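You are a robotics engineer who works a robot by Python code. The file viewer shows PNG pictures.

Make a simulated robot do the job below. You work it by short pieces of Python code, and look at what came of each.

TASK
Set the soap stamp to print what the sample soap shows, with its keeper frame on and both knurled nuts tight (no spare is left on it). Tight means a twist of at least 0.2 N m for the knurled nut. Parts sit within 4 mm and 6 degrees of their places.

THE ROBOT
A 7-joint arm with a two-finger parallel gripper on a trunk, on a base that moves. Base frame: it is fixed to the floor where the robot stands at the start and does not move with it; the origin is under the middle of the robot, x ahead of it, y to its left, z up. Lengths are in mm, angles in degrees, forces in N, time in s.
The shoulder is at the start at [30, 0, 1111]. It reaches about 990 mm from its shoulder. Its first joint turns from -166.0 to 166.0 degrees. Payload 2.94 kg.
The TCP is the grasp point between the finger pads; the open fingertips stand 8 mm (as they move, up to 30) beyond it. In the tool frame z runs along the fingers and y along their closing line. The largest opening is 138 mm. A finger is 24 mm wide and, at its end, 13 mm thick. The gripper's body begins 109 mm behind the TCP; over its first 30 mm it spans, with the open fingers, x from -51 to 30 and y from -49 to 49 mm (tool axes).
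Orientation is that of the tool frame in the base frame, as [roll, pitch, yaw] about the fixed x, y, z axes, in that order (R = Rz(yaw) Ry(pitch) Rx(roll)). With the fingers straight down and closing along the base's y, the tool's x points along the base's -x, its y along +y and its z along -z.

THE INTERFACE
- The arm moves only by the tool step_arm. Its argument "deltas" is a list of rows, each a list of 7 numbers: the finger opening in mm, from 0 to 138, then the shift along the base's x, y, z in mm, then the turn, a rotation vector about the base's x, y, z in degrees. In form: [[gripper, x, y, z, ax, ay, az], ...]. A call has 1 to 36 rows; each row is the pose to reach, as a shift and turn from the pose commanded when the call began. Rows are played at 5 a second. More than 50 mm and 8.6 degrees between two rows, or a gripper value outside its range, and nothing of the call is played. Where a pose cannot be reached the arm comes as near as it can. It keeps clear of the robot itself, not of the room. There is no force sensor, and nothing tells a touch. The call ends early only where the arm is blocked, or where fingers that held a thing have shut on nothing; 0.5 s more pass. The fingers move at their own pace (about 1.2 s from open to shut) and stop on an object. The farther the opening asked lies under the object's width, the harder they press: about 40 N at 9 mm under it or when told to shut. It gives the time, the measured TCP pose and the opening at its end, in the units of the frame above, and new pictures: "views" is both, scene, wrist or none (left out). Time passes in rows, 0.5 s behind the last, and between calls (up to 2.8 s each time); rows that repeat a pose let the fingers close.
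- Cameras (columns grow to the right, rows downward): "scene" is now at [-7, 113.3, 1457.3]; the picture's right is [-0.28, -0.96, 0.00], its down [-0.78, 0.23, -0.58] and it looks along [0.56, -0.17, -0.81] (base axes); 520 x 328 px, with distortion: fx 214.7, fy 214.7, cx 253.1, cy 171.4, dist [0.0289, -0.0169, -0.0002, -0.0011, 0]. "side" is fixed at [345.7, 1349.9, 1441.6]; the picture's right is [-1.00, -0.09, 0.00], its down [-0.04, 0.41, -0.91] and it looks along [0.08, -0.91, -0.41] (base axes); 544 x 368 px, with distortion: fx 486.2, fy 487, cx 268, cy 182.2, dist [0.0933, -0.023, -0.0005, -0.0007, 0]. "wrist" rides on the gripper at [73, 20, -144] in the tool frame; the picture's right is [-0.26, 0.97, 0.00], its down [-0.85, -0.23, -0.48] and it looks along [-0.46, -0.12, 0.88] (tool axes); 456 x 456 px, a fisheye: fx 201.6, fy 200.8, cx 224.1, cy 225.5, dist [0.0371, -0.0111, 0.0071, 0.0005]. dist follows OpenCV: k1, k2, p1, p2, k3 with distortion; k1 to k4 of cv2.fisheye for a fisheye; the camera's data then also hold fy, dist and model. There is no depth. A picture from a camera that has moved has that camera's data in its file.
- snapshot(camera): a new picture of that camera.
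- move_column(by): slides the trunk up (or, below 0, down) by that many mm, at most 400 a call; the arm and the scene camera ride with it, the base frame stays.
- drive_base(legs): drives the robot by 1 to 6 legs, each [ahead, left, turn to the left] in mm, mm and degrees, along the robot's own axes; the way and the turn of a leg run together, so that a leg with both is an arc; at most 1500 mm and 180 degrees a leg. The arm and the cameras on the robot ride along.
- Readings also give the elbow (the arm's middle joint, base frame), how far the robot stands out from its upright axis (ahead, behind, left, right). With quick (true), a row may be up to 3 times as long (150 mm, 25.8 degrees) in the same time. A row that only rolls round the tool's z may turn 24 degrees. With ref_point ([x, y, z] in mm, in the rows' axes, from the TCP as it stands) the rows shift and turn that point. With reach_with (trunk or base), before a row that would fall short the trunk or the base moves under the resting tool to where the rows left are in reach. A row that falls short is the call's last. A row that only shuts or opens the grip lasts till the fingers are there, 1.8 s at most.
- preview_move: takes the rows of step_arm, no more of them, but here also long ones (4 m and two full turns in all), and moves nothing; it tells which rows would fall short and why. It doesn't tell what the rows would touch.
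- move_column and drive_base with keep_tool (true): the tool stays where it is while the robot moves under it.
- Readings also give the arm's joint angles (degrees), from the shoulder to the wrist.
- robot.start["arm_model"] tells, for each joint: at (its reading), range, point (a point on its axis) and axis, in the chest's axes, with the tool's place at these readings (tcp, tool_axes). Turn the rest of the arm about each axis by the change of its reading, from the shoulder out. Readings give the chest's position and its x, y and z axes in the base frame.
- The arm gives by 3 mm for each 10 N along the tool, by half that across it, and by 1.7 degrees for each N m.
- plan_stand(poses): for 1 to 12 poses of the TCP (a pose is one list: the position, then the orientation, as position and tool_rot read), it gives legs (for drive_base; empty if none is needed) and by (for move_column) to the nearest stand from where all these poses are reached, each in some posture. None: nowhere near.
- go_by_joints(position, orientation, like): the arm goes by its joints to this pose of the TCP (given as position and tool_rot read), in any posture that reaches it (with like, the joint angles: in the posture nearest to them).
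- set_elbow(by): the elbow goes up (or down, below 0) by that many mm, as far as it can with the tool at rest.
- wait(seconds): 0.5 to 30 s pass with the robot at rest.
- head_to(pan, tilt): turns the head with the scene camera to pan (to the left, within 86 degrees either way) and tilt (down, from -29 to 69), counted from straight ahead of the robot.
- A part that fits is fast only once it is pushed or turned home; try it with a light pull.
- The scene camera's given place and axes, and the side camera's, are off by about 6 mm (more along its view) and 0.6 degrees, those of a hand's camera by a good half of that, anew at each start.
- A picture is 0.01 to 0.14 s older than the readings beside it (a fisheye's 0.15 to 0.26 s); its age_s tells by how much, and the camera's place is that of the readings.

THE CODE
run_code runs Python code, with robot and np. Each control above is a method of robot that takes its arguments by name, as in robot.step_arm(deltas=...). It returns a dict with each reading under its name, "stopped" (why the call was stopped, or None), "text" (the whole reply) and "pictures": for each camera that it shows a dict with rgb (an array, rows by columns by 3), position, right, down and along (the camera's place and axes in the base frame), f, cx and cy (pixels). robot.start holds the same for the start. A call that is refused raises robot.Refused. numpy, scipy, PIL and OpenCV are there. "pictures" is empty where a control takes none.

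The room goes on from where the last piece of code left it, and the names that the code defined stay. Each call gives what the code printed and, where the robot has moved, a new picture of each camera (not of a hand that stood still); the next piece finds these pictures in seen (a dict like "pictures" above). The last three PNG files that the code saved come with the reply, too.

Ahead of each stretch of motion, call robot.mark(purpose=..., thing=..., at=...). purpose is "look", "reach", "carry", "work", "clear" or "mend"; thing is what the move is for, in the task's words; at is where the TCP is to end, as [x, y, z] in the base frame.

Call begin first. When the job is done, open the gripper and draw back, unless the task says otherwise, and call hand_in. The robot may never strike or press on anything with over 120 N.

Request:
begin()

```text
The code runs in /workdir/runs/start0.
time_s: 0.0
position: [339.1, 301.1, 997.9]
tool_rot: [179.9, 0.0, 179.9]
width: 137.8
joint angles: [-35.4, 15.7, 10.3, 110.6, -3.4, 54.1, 47.3]
elbow: [131.1, 82.2, 1447.2]
trunk travel left (down, up): [-331.0, 123.0]
robot x, y, heading: [1.6, -1.6, 0.0]
stands out: [391.0, 283.0, 395.0, 283.0]
chest position: [-0.1, -0.5, 1110.4]
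chest axes: [[1.0, 0.0, 0.0], [0.0, 1.0, 0.0], [0.0, 0.0, 1.0]]
head pan, tilt: [-16.6, 54.3]
at 0 s; pictures: scene, wrist, side
```

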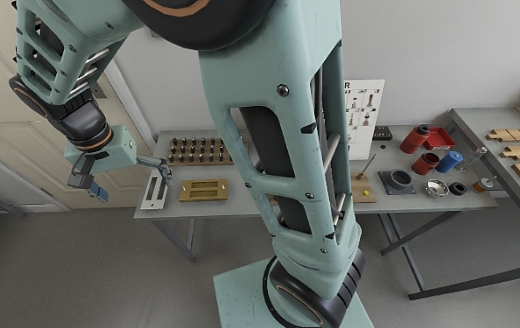

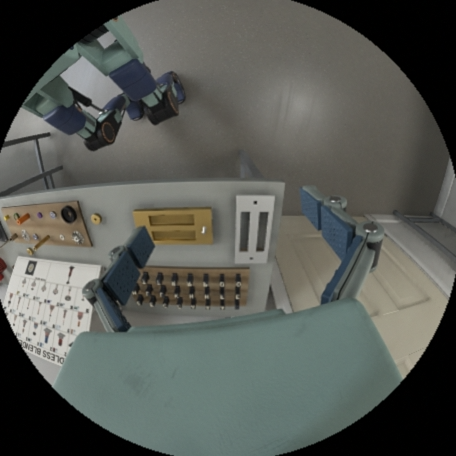

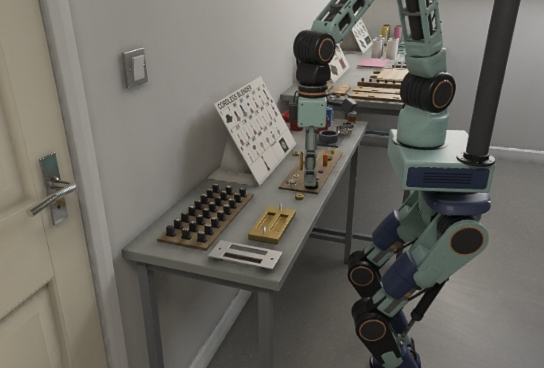

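```python
import cv2, json
from PIL import Image
print(robot.start.keys())
for k,v in robot.start.items():
    if k not in('pictures',): print(k, v)
P=robot.start['pictures']
for c in P:
    print(c, {k:v for k,v in P[c].items() if k!='rgb'})
def save(rgb,name,box=None,s=3):
    a=rgb if box is None else rgb[box[1]:box[3],box[0]:box[2]]
    a=cv2.resize(np.ascontiguousarray(a),None,fx=s,fy=s,interpolation=cv2.INTER_CUBIC)
    Image.fromarray(a).save(name)
save(P['scene']['rgb'],'a.png',None,3)
save(P['wrist']['rgb'],'b.png',(0,150,320,370),5)
save(P['side']['rgb'],'c.png',(120,60,400,300),5)
```

```text
dict_keys(['stopped', 'text', 'time_s', 'position', 'tool_rot', 'width', 'joint angles', 'elbow', 'trunk travel left (down, up)', 'robot x, y, heading', 'stands out', 'chest position', 'chest axes', 'head pan, tilt', 'pictures', 'arm_model'])
stopped None
text time_s: 0.0
position: [339.1, 301.1, 997.9]
tool_rot: [179.9, 0.0, 179.9]
width: 137.8
joint angles: [-35.4, 15.7, 10.3, 110.6, -3.4, 54.1, 47.3]
elbow: [131.1, 82.2, 1447.2]
trunk travel left (down, up): [-331.0, 123.0]
robot x, y, heading: [1.6, -1.6, 0.0]
stands out: [391.0, 283.0, 395.0, 283.0]
chest position: [-0.1, -0.5, 1110.4]
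chest axes: [[1.0, 0.0, 0.0], [0.0, 1.0, 0.0], [0.0, 0.0, 1.0]]
head pan, tilt: [-16.6, 54.3]
time_s 0.0
position [339.1, 301.1, 997.9]
tool_rot [179.9, 0.0, 179.9]
width 137.8
joint angles [-35.4, 15.7, 10.3, 110.6, -3.4, 54.1, 47.3]
elbow [131.1, 82.2, 1447.2]
trunk travel left (down, up) [-331.0, 123.0]
robot x, y, heading [1.6, -1.6, 0.0]
stands out [391.0, 283.0, 395.0, 283.0]
chest position [-0.1, -0.5, 1110.4]
chest axes [[1.0, 0.0, 0.0], [0.0, 1.0, 0.0], [0.0, 0.0, 1.0]]
head pan, tilt [-16.6, 54.3]
arm_model {'at': [-35.44, 15.66, 10.27, 110.56, -3.4, 54.06, 47.33], 'range': [[-164.0, 164.0], [-84.0, 118.0], [-147.0, 147.0], [2.0, 147.0], [-164.0, 164.0], [-115.0, 115.0], [-172.0, 172.0]], 'point': [[30.0, 0.0, -140.0], [30.0, 0.0, 0.0], [53.8, 16.9, 104.0], [132.1, 80.1, 337.5], [208.6, 160.1, 299.4], [339.2, 301.8, 159.8], [339.2, 301.8, 89.8]], 'axis': [[0.0, 0.0, -1.0], [-0.5798, 0.8148, 0.0], [0.22, 0.1565, 0.9629], [-0.7103, 0.7022, 0.0481], [0.5487, 0.5953, -0.5869], [-0.7352, 0.6778, 0.0001], [0.0, 0.0001, -1.0]], 'slides': [False, False, False, False, False, False, False], 'tcp': [339.2, 301.9, -112.2], 'tool_axes': [[-1.0, 0.0, 0.0], [0.0, 1.0, 0.0001], [0.0, 0.0001, -1.0]]}
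scene {'position': array([  -7. ,  113.3, 1457.3]), 'right': array([-0.285 , -0.9585,  0.    ]), 'down': array([-0.7785,  0.2315, -0.5834]), 'along': array([ 0.5592, -0.1663, -0.8122]), 'f': 214.7, 'cx': 253.1, 'cy': 171.4, 'fy': 214.7, 'dist': array([ 0.0289, -0.0169, -0.0002, -0.0011,  0.    ]), 'model': 'radial', 'age_s': 0.045}
wrist {'position': array([ 267.4,  321.4, 1142.3]), 'right': array([ 2.622e-01,  9.650e-01, -7.000e-04]), 'down': array([ 0.8491, -0.2304,  0.4754]), 'along': array([ 0.4587, -0.1253, -0.8797]), 'f': 201.6, 'cx': 224.1, 'cy': 225.5, 'fy': 200.8, 'dist': array([ 0.0371, -0.0111,  0.0071,  0.0005]), 'model': 'fisheye', 'age_s': 0.173}
side {'position': array([ 345.7, 1349.9, 1441.6]), 'right': array([-0.9962, -0.0874,  0.    ]), 'down': array([-0.036 ,  0.4104, -0.9112]), 'along': array([ 0.0797, -0.9077, -0.412 ]), 'f': 486.2, 'cx': 268.0, 'cy': 182.2, 'fy': 487.0, 'dist': array([ 0.0933, -0.023 , -0.0005, -0.0007,  0.    ]), 'model': 'radial', 'age_s': 0.031}
at 0 s; pictures: a.png, b.png, c.png
```

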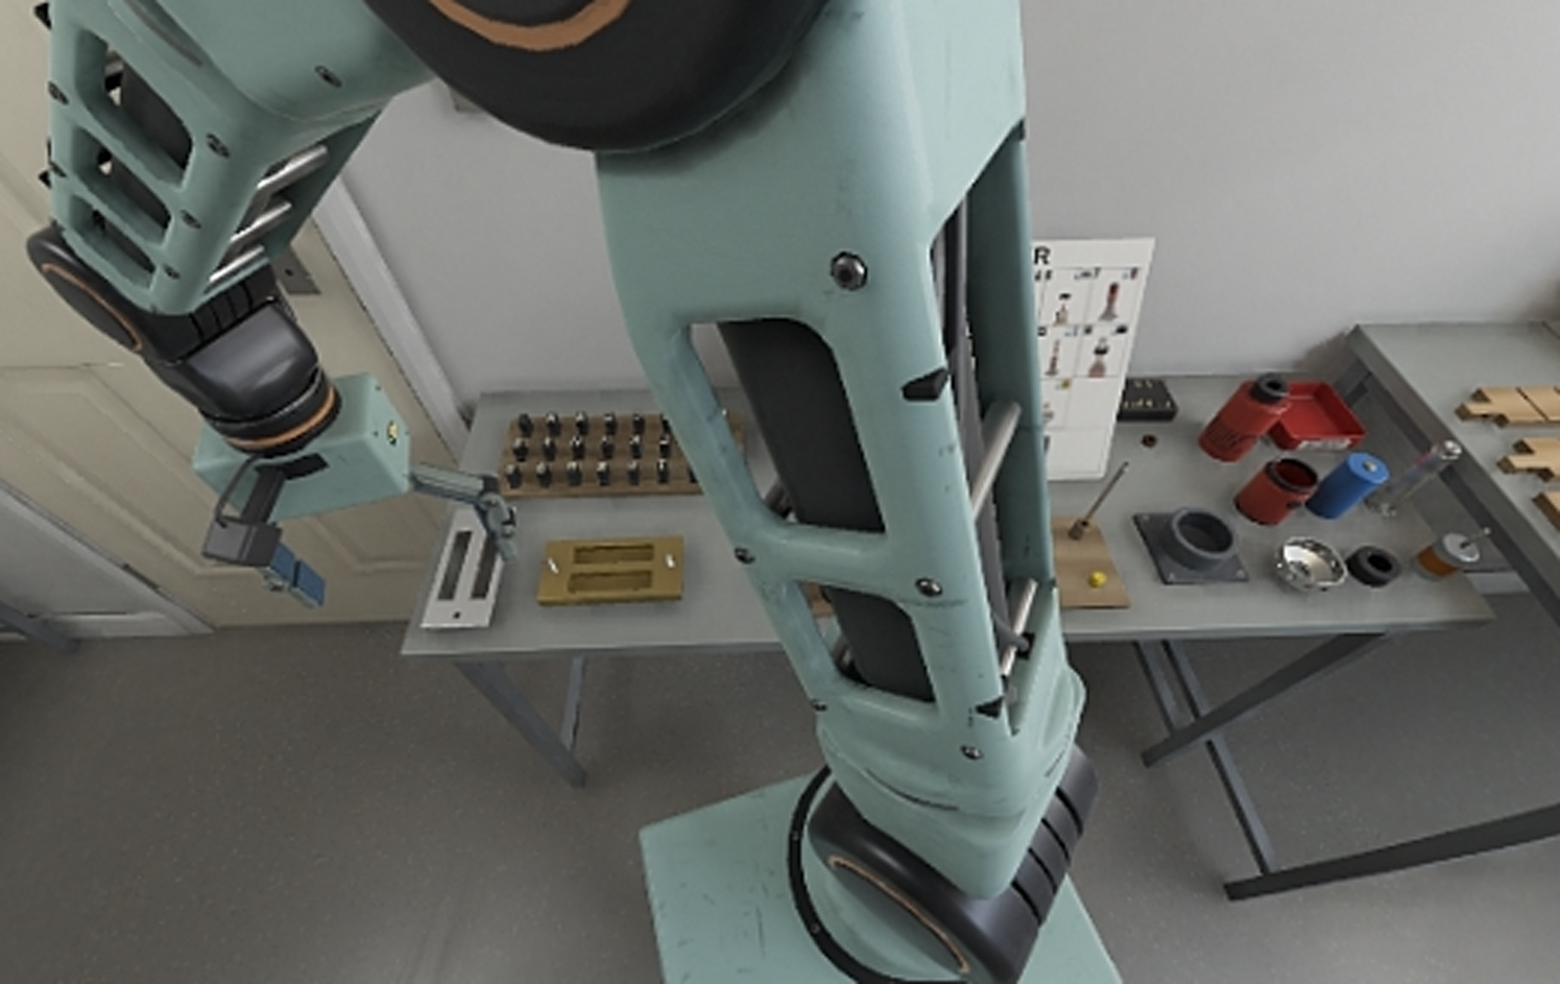

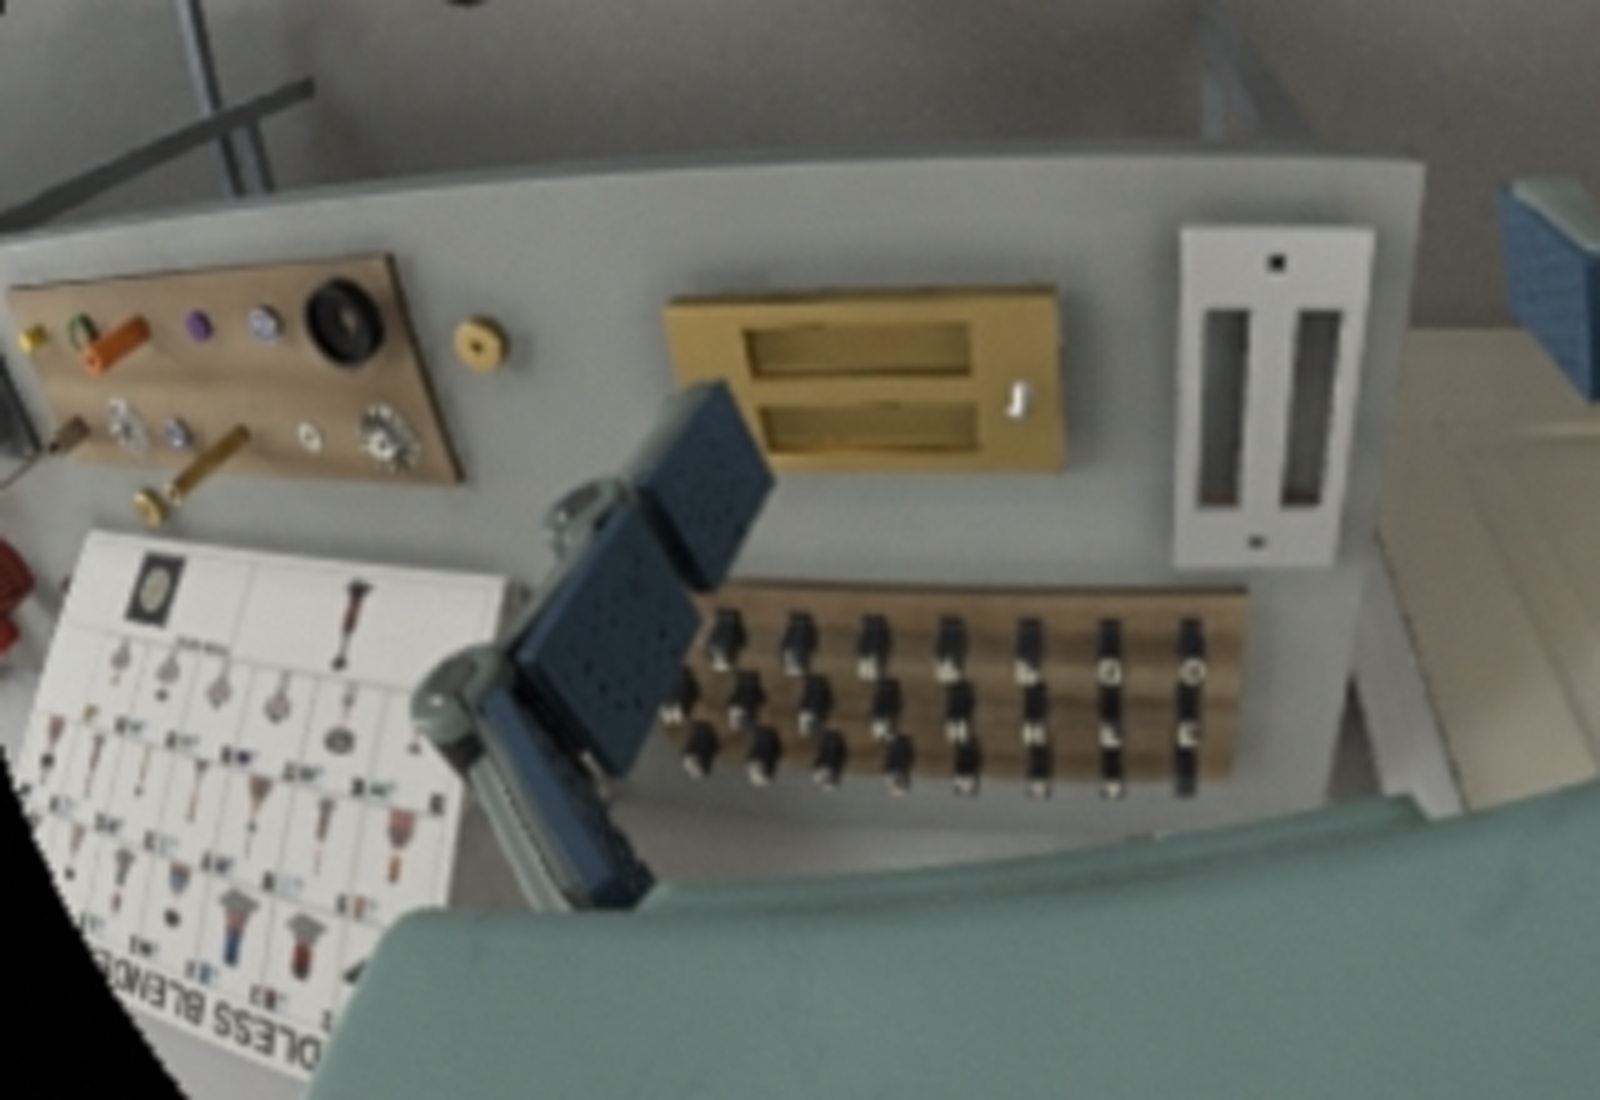

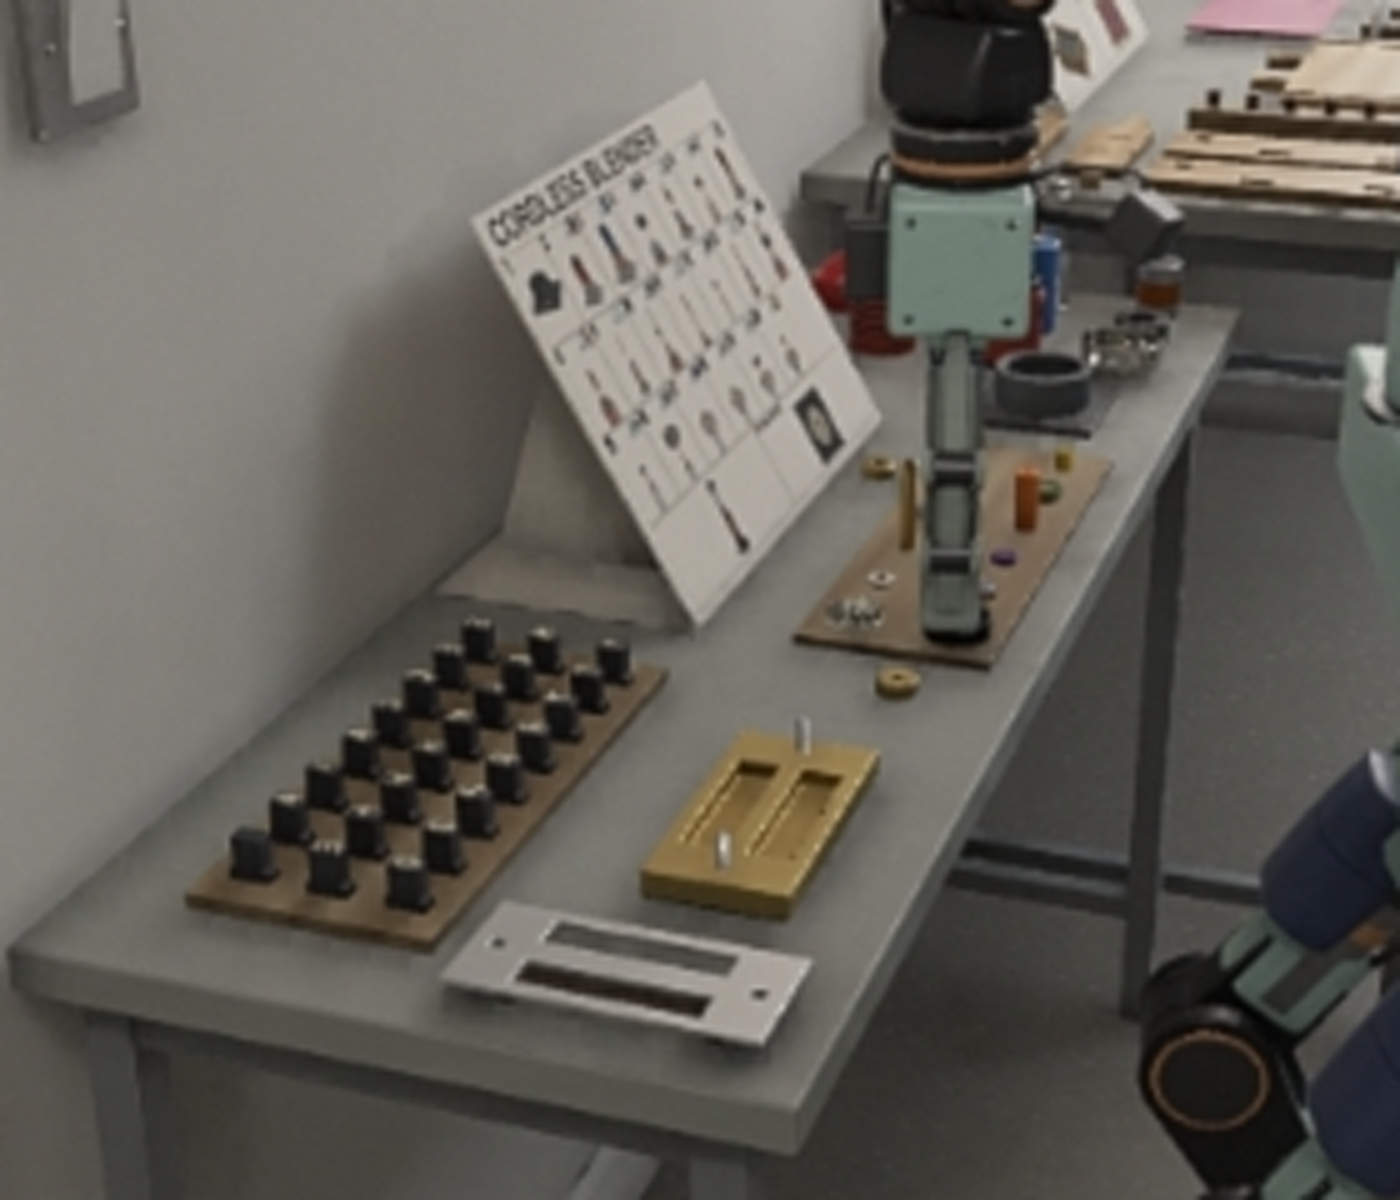

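```python
from scipy.spatial.transform import Rotation as Rot
from scipy.optimize import least_squares
def Kof(c): return np.array([[c['f'],0,c['cx']],[0,c['fy'],c['cy']],[0,0,1.]])
def Rof(c): 
    R=np.array([c['right'],c['down'],c['along']],float).T
    U,S,Vt=np.linalg.svd(R); return U@Vt
def ray(c,uv):
    uv=np.array(uv,float).reshape(-1,1,2)
    if c['model']=='fisheye':
        p=(uv.reshape(-1,2)-[c['cx'],c['cy']])/[c['f'],c['fy']]
        td=np.linalg.norm(p,axis=1); t=td.copy(); k=c['dist']
        for _ in range(20):
            f=t*(1+k[0]*t**2+k[1]*t**4+k[2]*t**6+k[3]*t**8)-td
            t-=f/(1+3*k[0]*t**2+5*k[1]*t**4+7*k[2]*t**6+9*k[3]*t**8)
        d=np.c_[p/np.maximum(td,1e-9)[:,None]*np.sin(t)[:,None],np.cos(t)]
    else:
        p=cv2.undistortPoints(uv,Kof(c),np.array(c['dist'])).reshape(-1,2)
        d=np.c_[p,np.ones(len(p))]; d/=np.linalg.norm(d,axis=1)[:,None]
    return d@Rof(c).T
def proj(c,X):
    X=np.array(X,float); sh=X.shape[:-1]; X=X.reshape(-1,3)
    q=(X-c['position'])@Rof(c); k=c['dist']
    if c['model']=='fisheye':
        r=np.linalg.norm(q[:,:2],axis=1); t=np.arctan2(r,q[:,2])
        td=t*(1+k[0]*t**2+k[1]*t**4+k[2]*t**6+k[3]*t**8)
        p=q[:,:2]/np.maximum(r,1e-9)[:,None]*td[:,None]
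    else:
        x=q[:,0]/q[:,2];y=q[:,1]/q[:,2];r2=x*x+y*y
        g=1+k[0]*r2+k[1]*r2**2+k[4]*r2**3
        p=np.c_[x*g+2*k[2]*x*y+k[3]*(r2+2*x*x),y*g+k[2]*(r2+2*y*y)+2*k[3]*x*y]
    return (p*[c['f'],c['fy']]+[c['cx'],c['cy']]).reshape(sh+(2,))
def onz(c,uv,z):
    d=ray(c,uv); o=np.array(c['position'],float)
    return o+d*((z-o[2])/d[:,2])[:,None]
def tri(obs):
    A=np.zeros((3,3));b=np.zeros(3)
    for c,uv in obs:
        d=ray(c,uv)[0];M=np.eye(3)-np.outer(d,d);A+=M;b+=M@c['position']
    X=np.linalg.solve(A,b)
    return X.round(1),[np.round(proj(c,X)-uv,1).tolist() for c,uv in obs]
def up(p,box,s): return ((np.array(p,float)+.5)/s-.5+np.array(box[:2]))
S0,W0,D0=P['scene'],P['wrist'],P['side']
fs=lambda p:up(p,(0,0),3); fw=lambda p:up(p,(0,150),5); fd=lambda p:up(p,(120,60),5)
print('table corner',tri([(S0,fs((402,652))),(W0,fw((1424,162))),(D0,fd((797,1112)))]))
print('stamp near-left',tri([(S0,fs((537,599))),(W0,fw((1058,292))),(D0,fd((792,893)))]))
print('stamp far-left',tri([(S0,fs((548,541))),(W0,fw((1062,470))),(D0,fd((641,870)))]))
print('stamp near-right',tri([(S0,fs((683,595))),(W0,fw((665,308))),(D0,fd((880,750)))]))
print('keeper hole near',tri([(S0,fs((457,615))),(W0,fw((1276,262))),(D0,fd((759,993)))]))
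print('keeper hole far',tri([(W0,fw((1257,541))),(D0,fd((497,942)))]))
print('nut1',tri([(W0,fw((478,346))),(D0,fd((897,677)))]))
print('nut2',tri([(W0,fw((147,507))),(D0,fd((878,463)))]))
print('stud top',tri([(W0,fw((1015,412))),(D0,fd((724,835)))]))
print('type O',tri([(W0,fw((1192,670))),(D0,fd((406,862)))]))
print('soap',onz(S0,[fs((1150,395))],780))
save(S0['rgb'],'a.png',(350,110,420,170),14)
```

```text
table corner (array([401.7, 413.1, 764. ]), [[1.4, -0.1], [2.2, -0.1], [0.2, -0.3]])
stamp near-left (array([412.6, 258.3, 787.2]), [[0.5, 0.0], [1.2, 1.4], [1.1, 0.2]])
stamp far-left (array([493.8, 237. , 784. ]), [[0.9, -0.2], [1.9, 1.2], [1.3, 0.3]])
stamp near-right (array([372.6,  96. , 786.2]), [[-0.1, -0.6], [-0.3, 0.8], [1.0, 0.8]])
keeper hole near (array([422.4, 345.7, 782.7]), [[1.5, -0.7], [2.6, 0.3], [1.3, 0.1]])
keeper hole far (array([559.7, 305.8, 777. ]), [[-0.0, 1.5], [1.0, 0.9]])
nut1 (array([365.2,  -9.6, 783.1]), [[0.1, 1.7], [1.1, 0.6]])
nut2 (array([ 388.1, -368.8,  783.4]), [[-0.3, 2.4], [1.4, 1.5]])
stud top (array([451.5, 227.2, 800.8]), [[0.0, 1.4], [0.9, 0.6]])
type O (array([615.5, 261.1, 794.7]), [[-0.1, 1.4], [0.9, 1.0]])
soap [[ 504.74470406 -641.88952886  780.        ]]
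at 0 s; pictures: a.png
```

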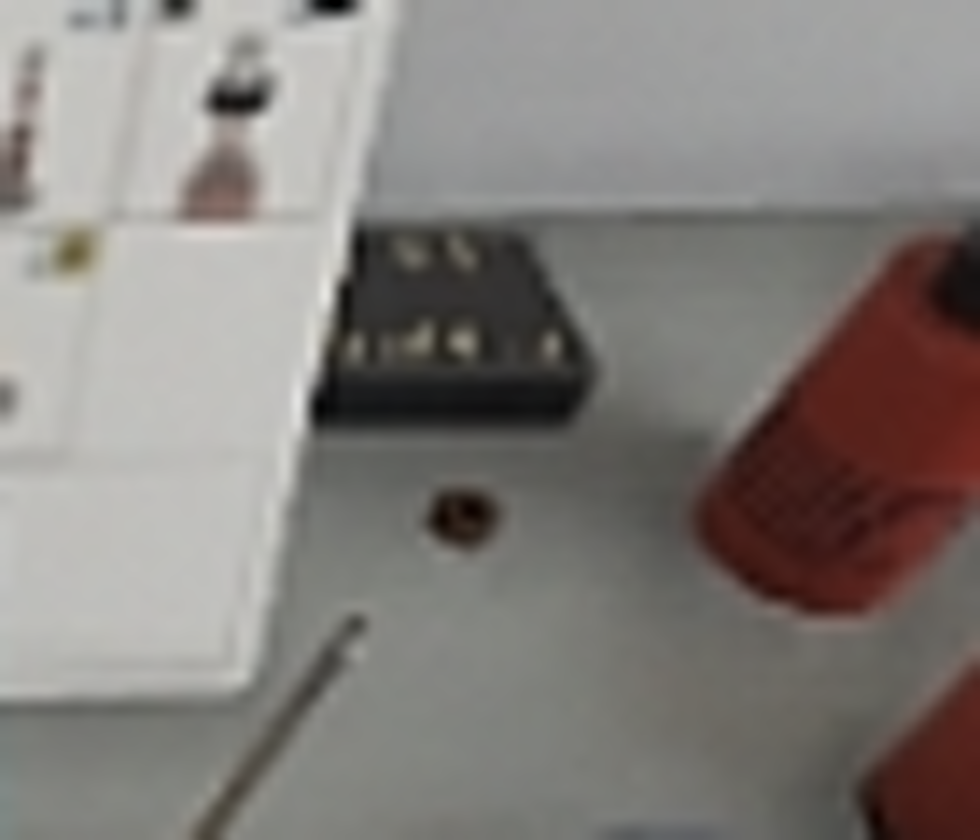

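```python
print('poster TR',tri([(S0,fs((1155,238))),(D0,fd((703,80)))]))
print('poster BR',tri([(S0,fs((1105,478))),(D0,fd((882,418))),(W0,fw((92,530)))]))
print('poster BL',tri([(D0,fd((697,628))),(W0,fw((507,578)))]))
print('table right front',onz(S0,[fs((1493,618)),fs((402,652)),fs((482,393)),fs((1240,377))],764))
print('red bottle base',onz(S0,[fs((1225,440))],764), 'top ray',[onz(S0,[fs((1270,385))],z).round() for z in (850,880,910)])
def topview(c,z,cx,cy,w,h,s=2,ang=-14.0):
    a=np.radians(ang); v=np.array([np.cos(a),np.sin(a),0]); u=np.array([np.sin(a),-np.cos(a),0])
    U,V=np.meshgrid((np.arange(int(w*s))+.5)/s-w/2,h/2-(np.arange(int(h*s))+.5)/s)
    X=np.array([cx,cy,z])+U[...,None]*u+V[...,None]*v
    p=proj(c,X).astype(np.float32)
    return cv2.remap(c['rgb'],p[...,0],p[...,1],cv2.INTER_CUBIC)
Image.fromarray(topview(W0,795,530,150,500,400,3)).save('a.png')
Image.fromarray(topview(S0,770,400,-350,1700,600,1)).save('b.png')
```

```text
poster TR (array([ 538.4, -528.3, 1034.9]), [[0.3, -1.5], [0.6, 1.1]])
poster BR (array([ 391. , -492.8,  772.9]), [[-0.1, -0.1], [0.9, 1.9], [-1.0, 1.9]])
poster BL (array([498.7, -94.6, 769.9]), [[1.0, 1.2], [-0.2, 1.8]])
table right front [[  79.53634533 -817.14062401  764.        ]
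 [ 402.52458914  417.65559779  764.        ]
 [ 810.62384055  312.05426333  764.        ]
 [ 510.87356476 -816.57325868  764.        ]]
red bottle base [[ 407.47794266 -704.96796896  764.        ]] top ray [array([[ 422., -729.,  850.]]), array([[ 401., -687.,  880.]]), array([[ 380., -645.,  910.]])]
at 0 s; pictures: a.png, b.png
```

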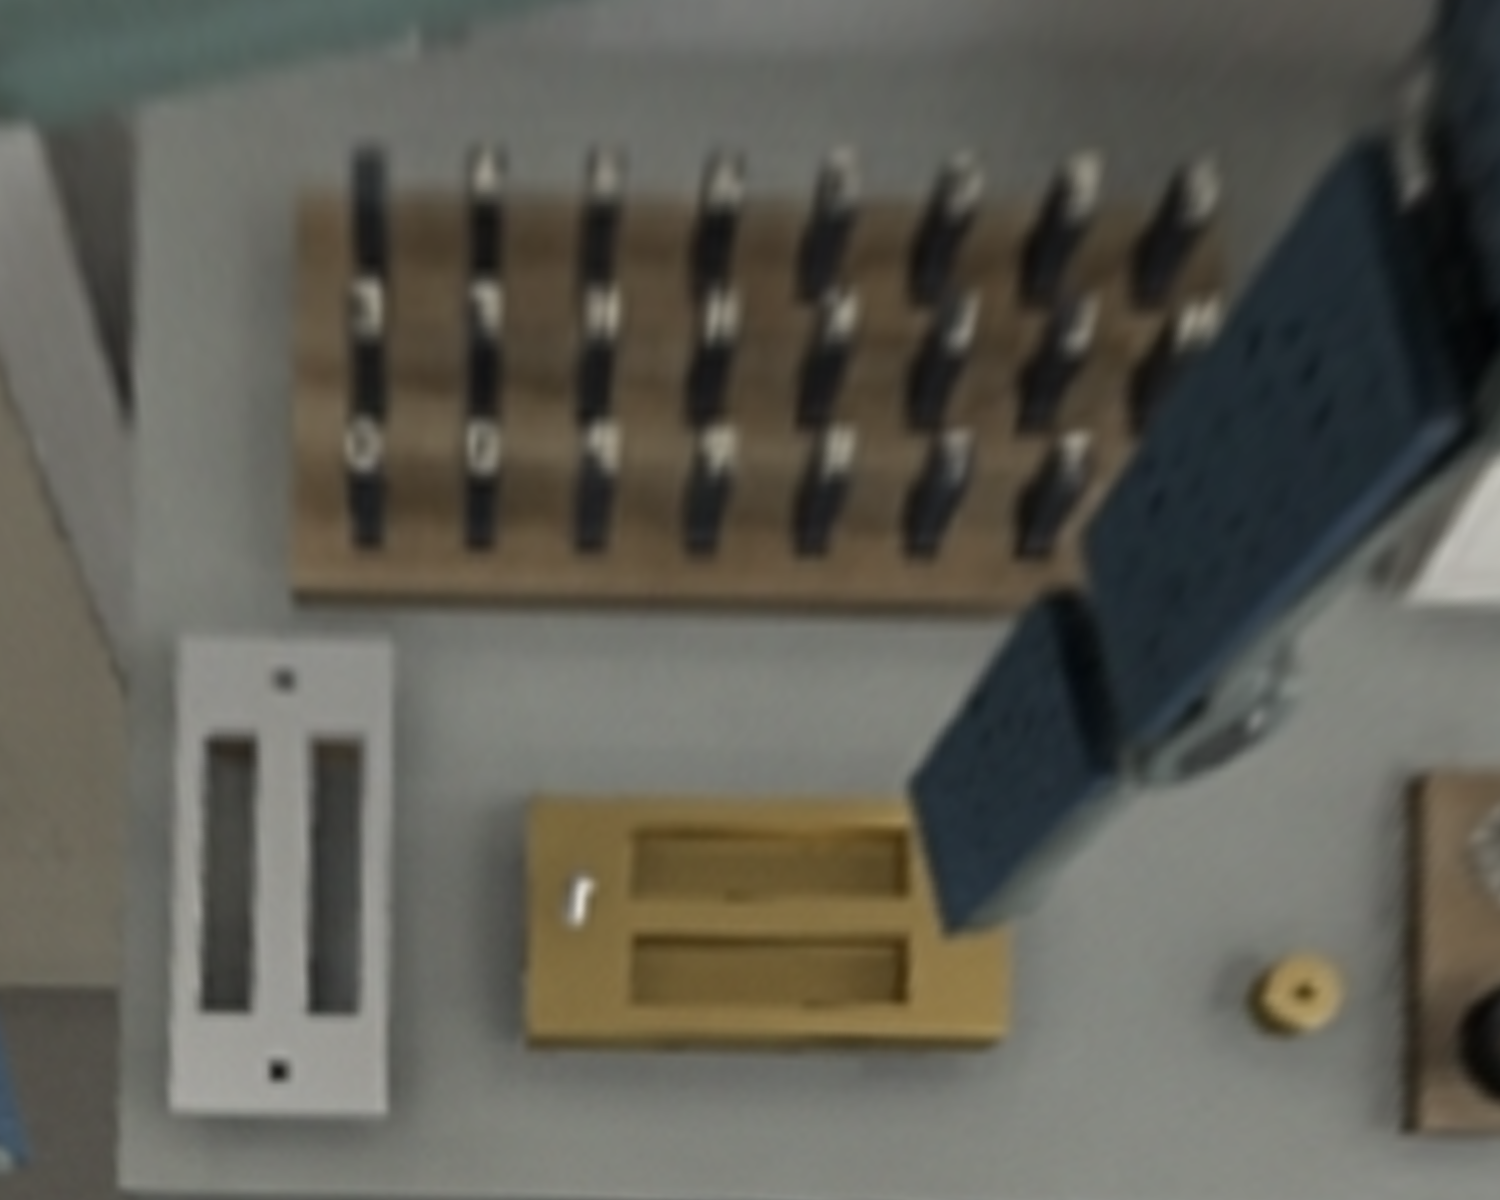

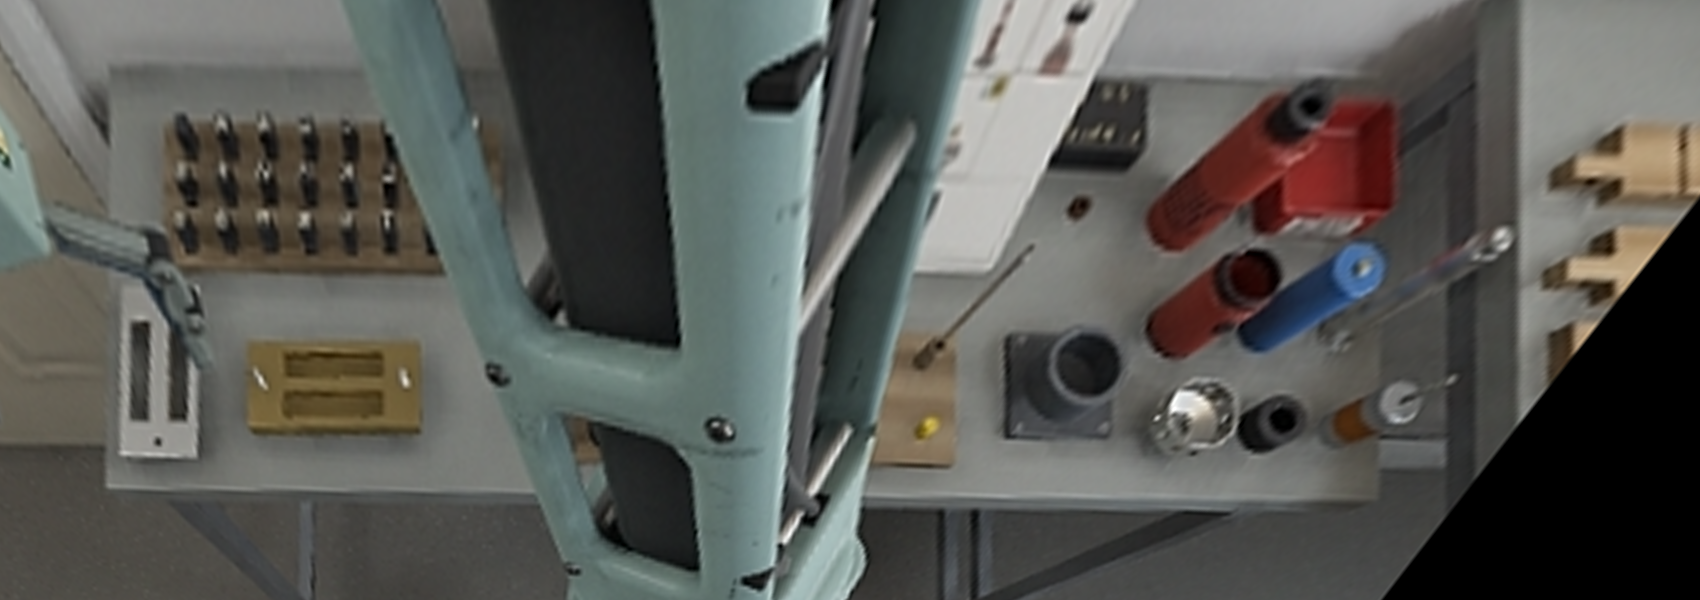

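```python
from scipy.spatial.transform import Slerp, RotationSpline
from scipy.interpolate import PchipInterpolator, CubicSpline
np.set_printoptions(suppress=True,precision=2,linewidth=150)
TA=-14.0
ev=np.array([np.cos(np.radians(TA)),np.sin(np.radians(TA)),0]); er=np.array([ev[1],-ev[0],0]); ez=np.array([0,0,1.])
def T(r,v,z): return r*er+v*ev+z*ez
def Ti(p): p=np.array(p,float); return np.stack([p@er,p@ev,p[...,2]],-1)
def Rdown(yaw): return Rot.from_euler('z',yaw,degrees=True)*Rot.from_euler('xyz',[180,0,180],degrees=True)
def tilt(R,heading,ang):
    h=np.radians(heading); return Rot.from_rotvec(np.radians(ang)*np.array([np.sin(h),-np.cos(h),0]))*R
cmd={'p':np.array([339.1,301.3,998.0]),'R':Rdown(0),'g':138.}
LOG=[]; PICS=[]
def plan(wps,vmax=42,wmax=7.5,rnd=25,ease=True,nmin=2):
    # wps: (pos,R,grip); corners are rounded, speed eased at both ends
    Ps=[cmd['p']]+[np.array(w[0],float) for w in wps]; Rs=[cmd['R']]+[w[1] for w in wps]; G=[cmd['g']]+[w[2] for w in wps]
    d=[max(np.linalg.norm(Ps[i+1]-Ps[i])/vmax,np.degrees((Rs[i+1]*Rs[i].inv()).magnitude())/wmax,1e-3) for i in range(len(wps))]
    s=np.r_[0,np.cumsum(d)]; L=s[-1]; Ps=np.array(Ps)
    sl=Slerp(s,Rot.concatenate(Rs))
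    def pos(t):
        lin=lambda t:np.array([np.interp(t,s,Ps[:,k]) for k in range(3)])
        for i in range(1,len(s)-1):
            h=min(rnd/vmax,d[i-1]/2,d[i]/2)
            if abs(t-s[i])<h:
                a=(t-s[i]+h)/(2*h); return (1-a)**2*lin(s[i]-h)+2*a*(1-a)*Ps[i]+a*a*lin(s[i]+h)
        return lin(t)
    n=nmin
    while True:
        w=np.ones(n)
        if ease:
            for i in range(n): w[i]=min(1,(i+.8)/2.2,(n-i-.3)/2.4)
        if w.sum()>=L: break
        n+=1
    ts=np.minimum(np.cumsum(w)/w.sum()*L,L)
    return [(pos(t),sl(t),float(np.interp(t,s,G))) for t in ts]
def rows_of(poses): return [[float(g)]+[float(x) for x in (p-cmd['p'])]+[float(x) for x in np.degrees((R*cmd['R'].inv()).as_rotvec())] for p,R,g in poses]
def play(poses,views='wrist',**kw):
    r=robot.step_arm(deltas=rows_of(poses),**({'views':views} if views else {}),**kw)
    cmd.update(p=np.array(poses[-1][0],float),R=poses[-1][1],g=poses[-1][2])
    Rm=Rot.from_euler('xyz',r['tool_rot'],degrees=True)
    e=np.array(r['position'])-cmd['p']; ea=np.degrees((Rm*cmd['R'].inv()).as_rotvec())
    LOG.append((dict(cmd),{k:v for k,v in r.items() if k!='pictures'}))
    print('rows',len(poses),'stopped',r['stopped'],'| rvz',Ti(r['position']),'err rvz',Ti(e),'ang',Ti(ea),'w',r['width'],'J',r['joint angles'])
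    if r['stopped']: print(r['text'])
    if 'wrist' in r['pictures']:
        c=r['pictures']['wrist']; c['tcp']=np.array(r['position']); c['Rm']=Rm; c['cmd']=dict(cmd); c['w']=r['width']; PICS.append(c); print('pic',len(PICS)-1)
    return r
Rl=tilt(Rdown(-14),-45,20)
pl=plan([(T(100,410,1000),tilt(Rdown(-8),-45,8),80),(T(500,500,975),tilt(Rdown(-14),-45,18),40),(T(500,580,930),Rl,40)],rnd=80)
print(len(pl)); print(robot.preview_move(deltas=rows_of(pl+[(T(500,635,845),Rl,40)]))['text'])
```

```text
26
every row is in reach
at 0 s; pictures: scene, wrist, side
```

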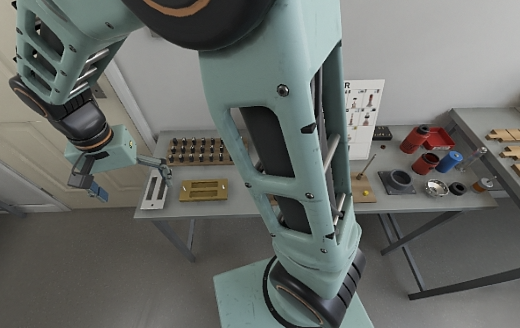

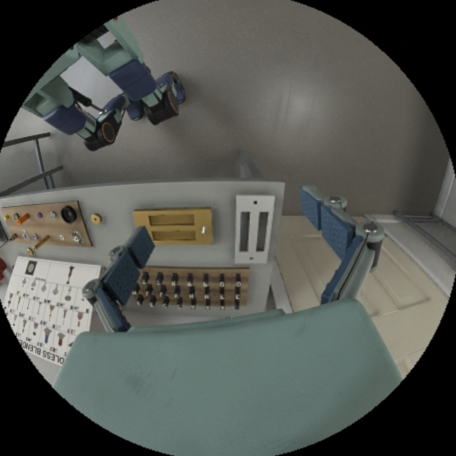

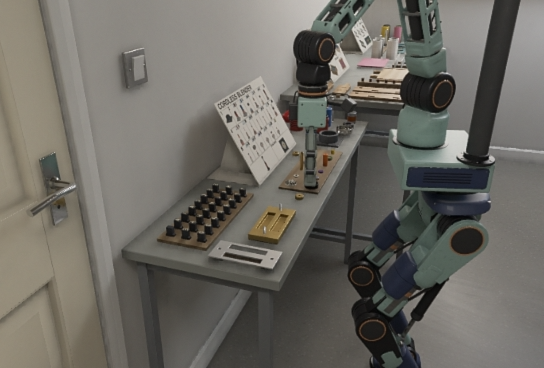

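```python
def mark(purpose,thing,p): robot.mark(purpose=purpose,thing=thing,at=[float(round(x,1)) for x in p])
pl=plan([(T(100,410,1000),tilt(Rdown(-8),-45,8),110),(T(490,490,980),tilt(Rdown(-14),-45,18),80),(T(495,585,935),Rl,80)],rnd=80)
mark('look','sample soap',pl[-1][0])
r=play(pl)
Image.fromarray(topview(PICS[-1],790,*T(490,600,0)[:2],360,300,4)).save('a.png')
```

```text
rows 26 stopped None | rvz [494.61 584.42 933.8 ] err rvz [-0.39 -0.58 -1.2 ] ang [-0.16  0.4  -0.17] w 81.1 J [48.5, 58.0, -20.8, 53.9, 27.7, 52.8, -56.4]
pic 0
at 6 s; pictures: scene, wrist, side, a.png
```

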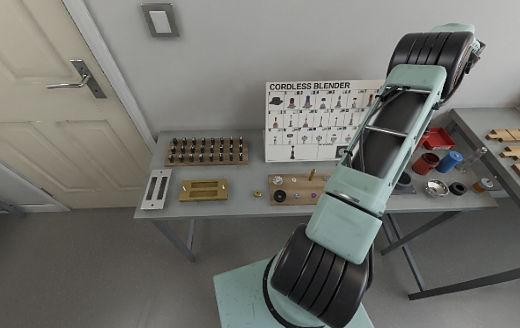

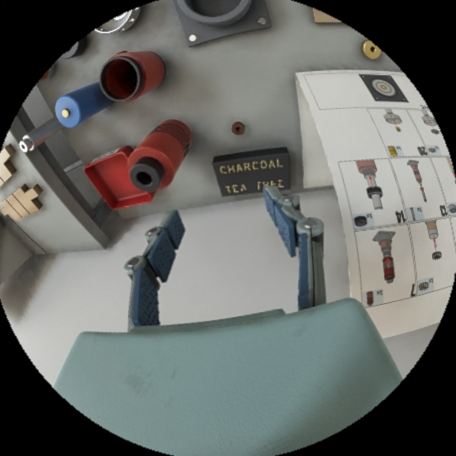

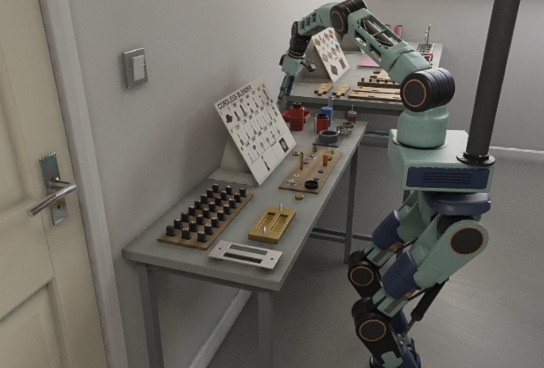

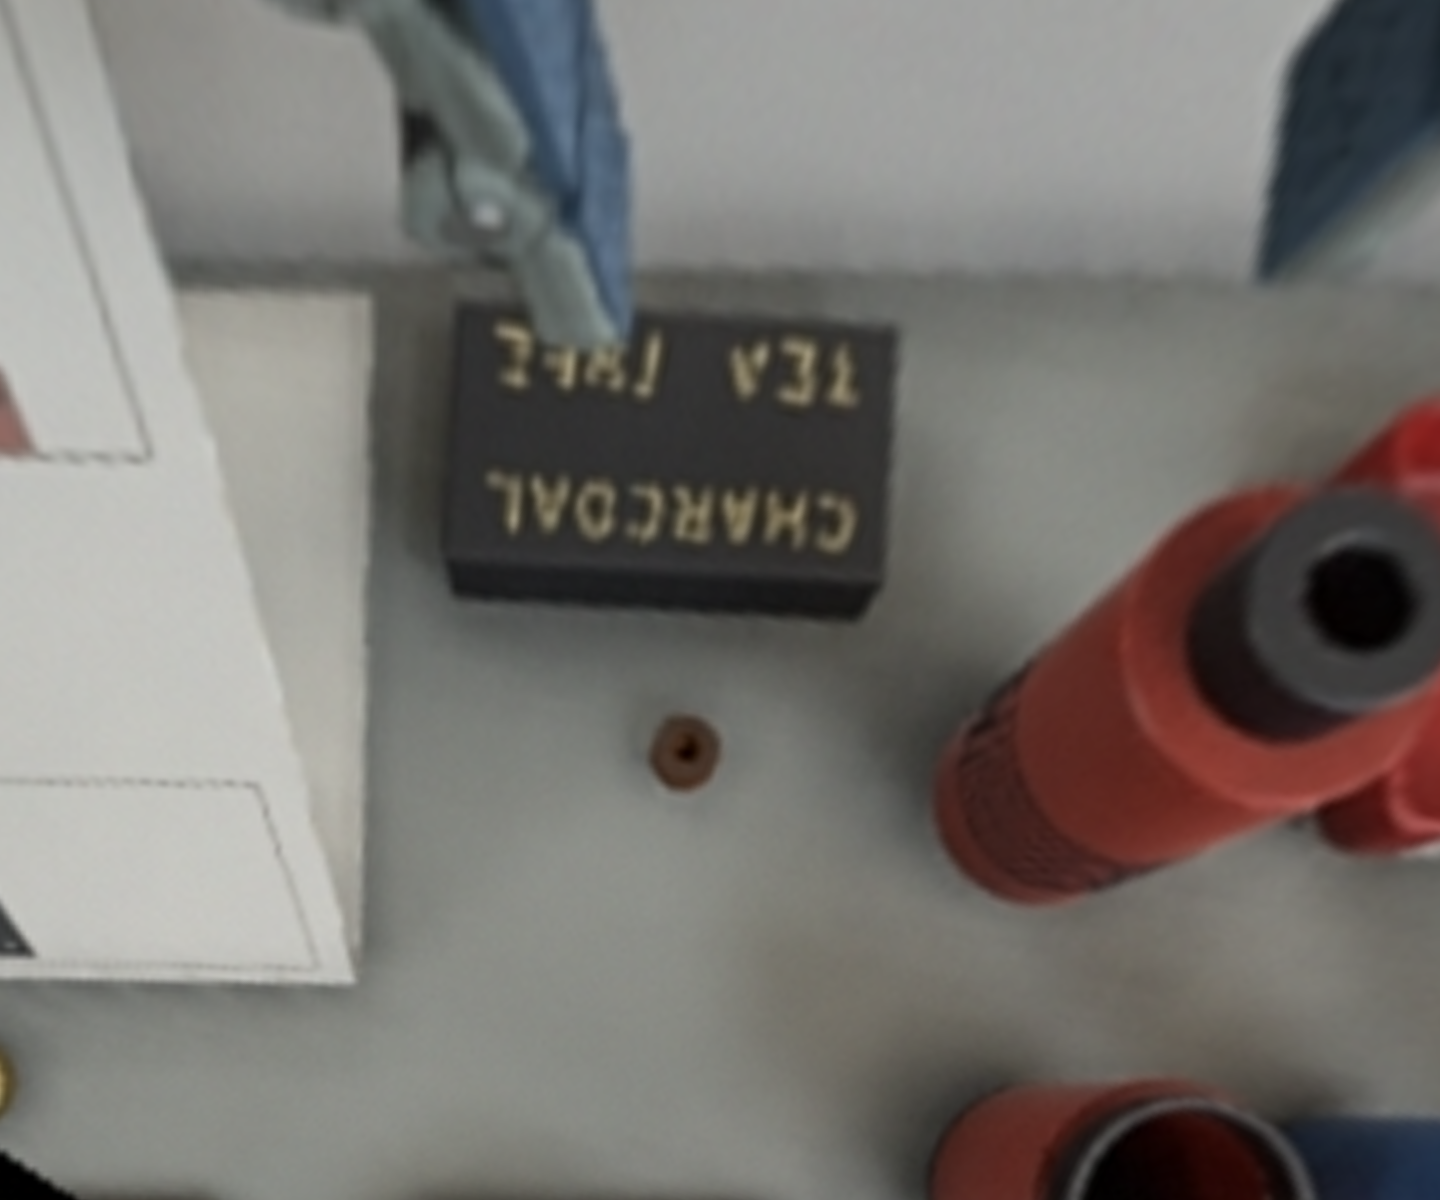

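```python
def avg(cam,n=6):
    cs=[robot.snapshot(camera=cam)['pictures'][cam] for _ in range(n)]
    c=dict(cs[-1]); a=np.mean([x['rgb'].astype(np.float32) for x in cs],0); c['rgb']=np.clip(a+.5,0,255).astype(np.uint8); c['flt']=a
    return c
W1=avg('wrist',6); S1=avg('scene',6); D1=avg('side',6)
print(W1['position'],PICS[0]['position'],S1['position'])
save(W1['rgb'],'a.png',(205,135,300,205),14)
save(S1['rgb'],'b.png',(130,125,350,225),7)
save(D1['rgb'],'c.png',(150,175,320,280),9)
```

```text
[ 351.2 -552.1 1046. ] [ 351.2 -552.1 1046. ] [  -6.7  113.1 1457.4]
at 6 s; pictures: a.png, b.png, c.png
```

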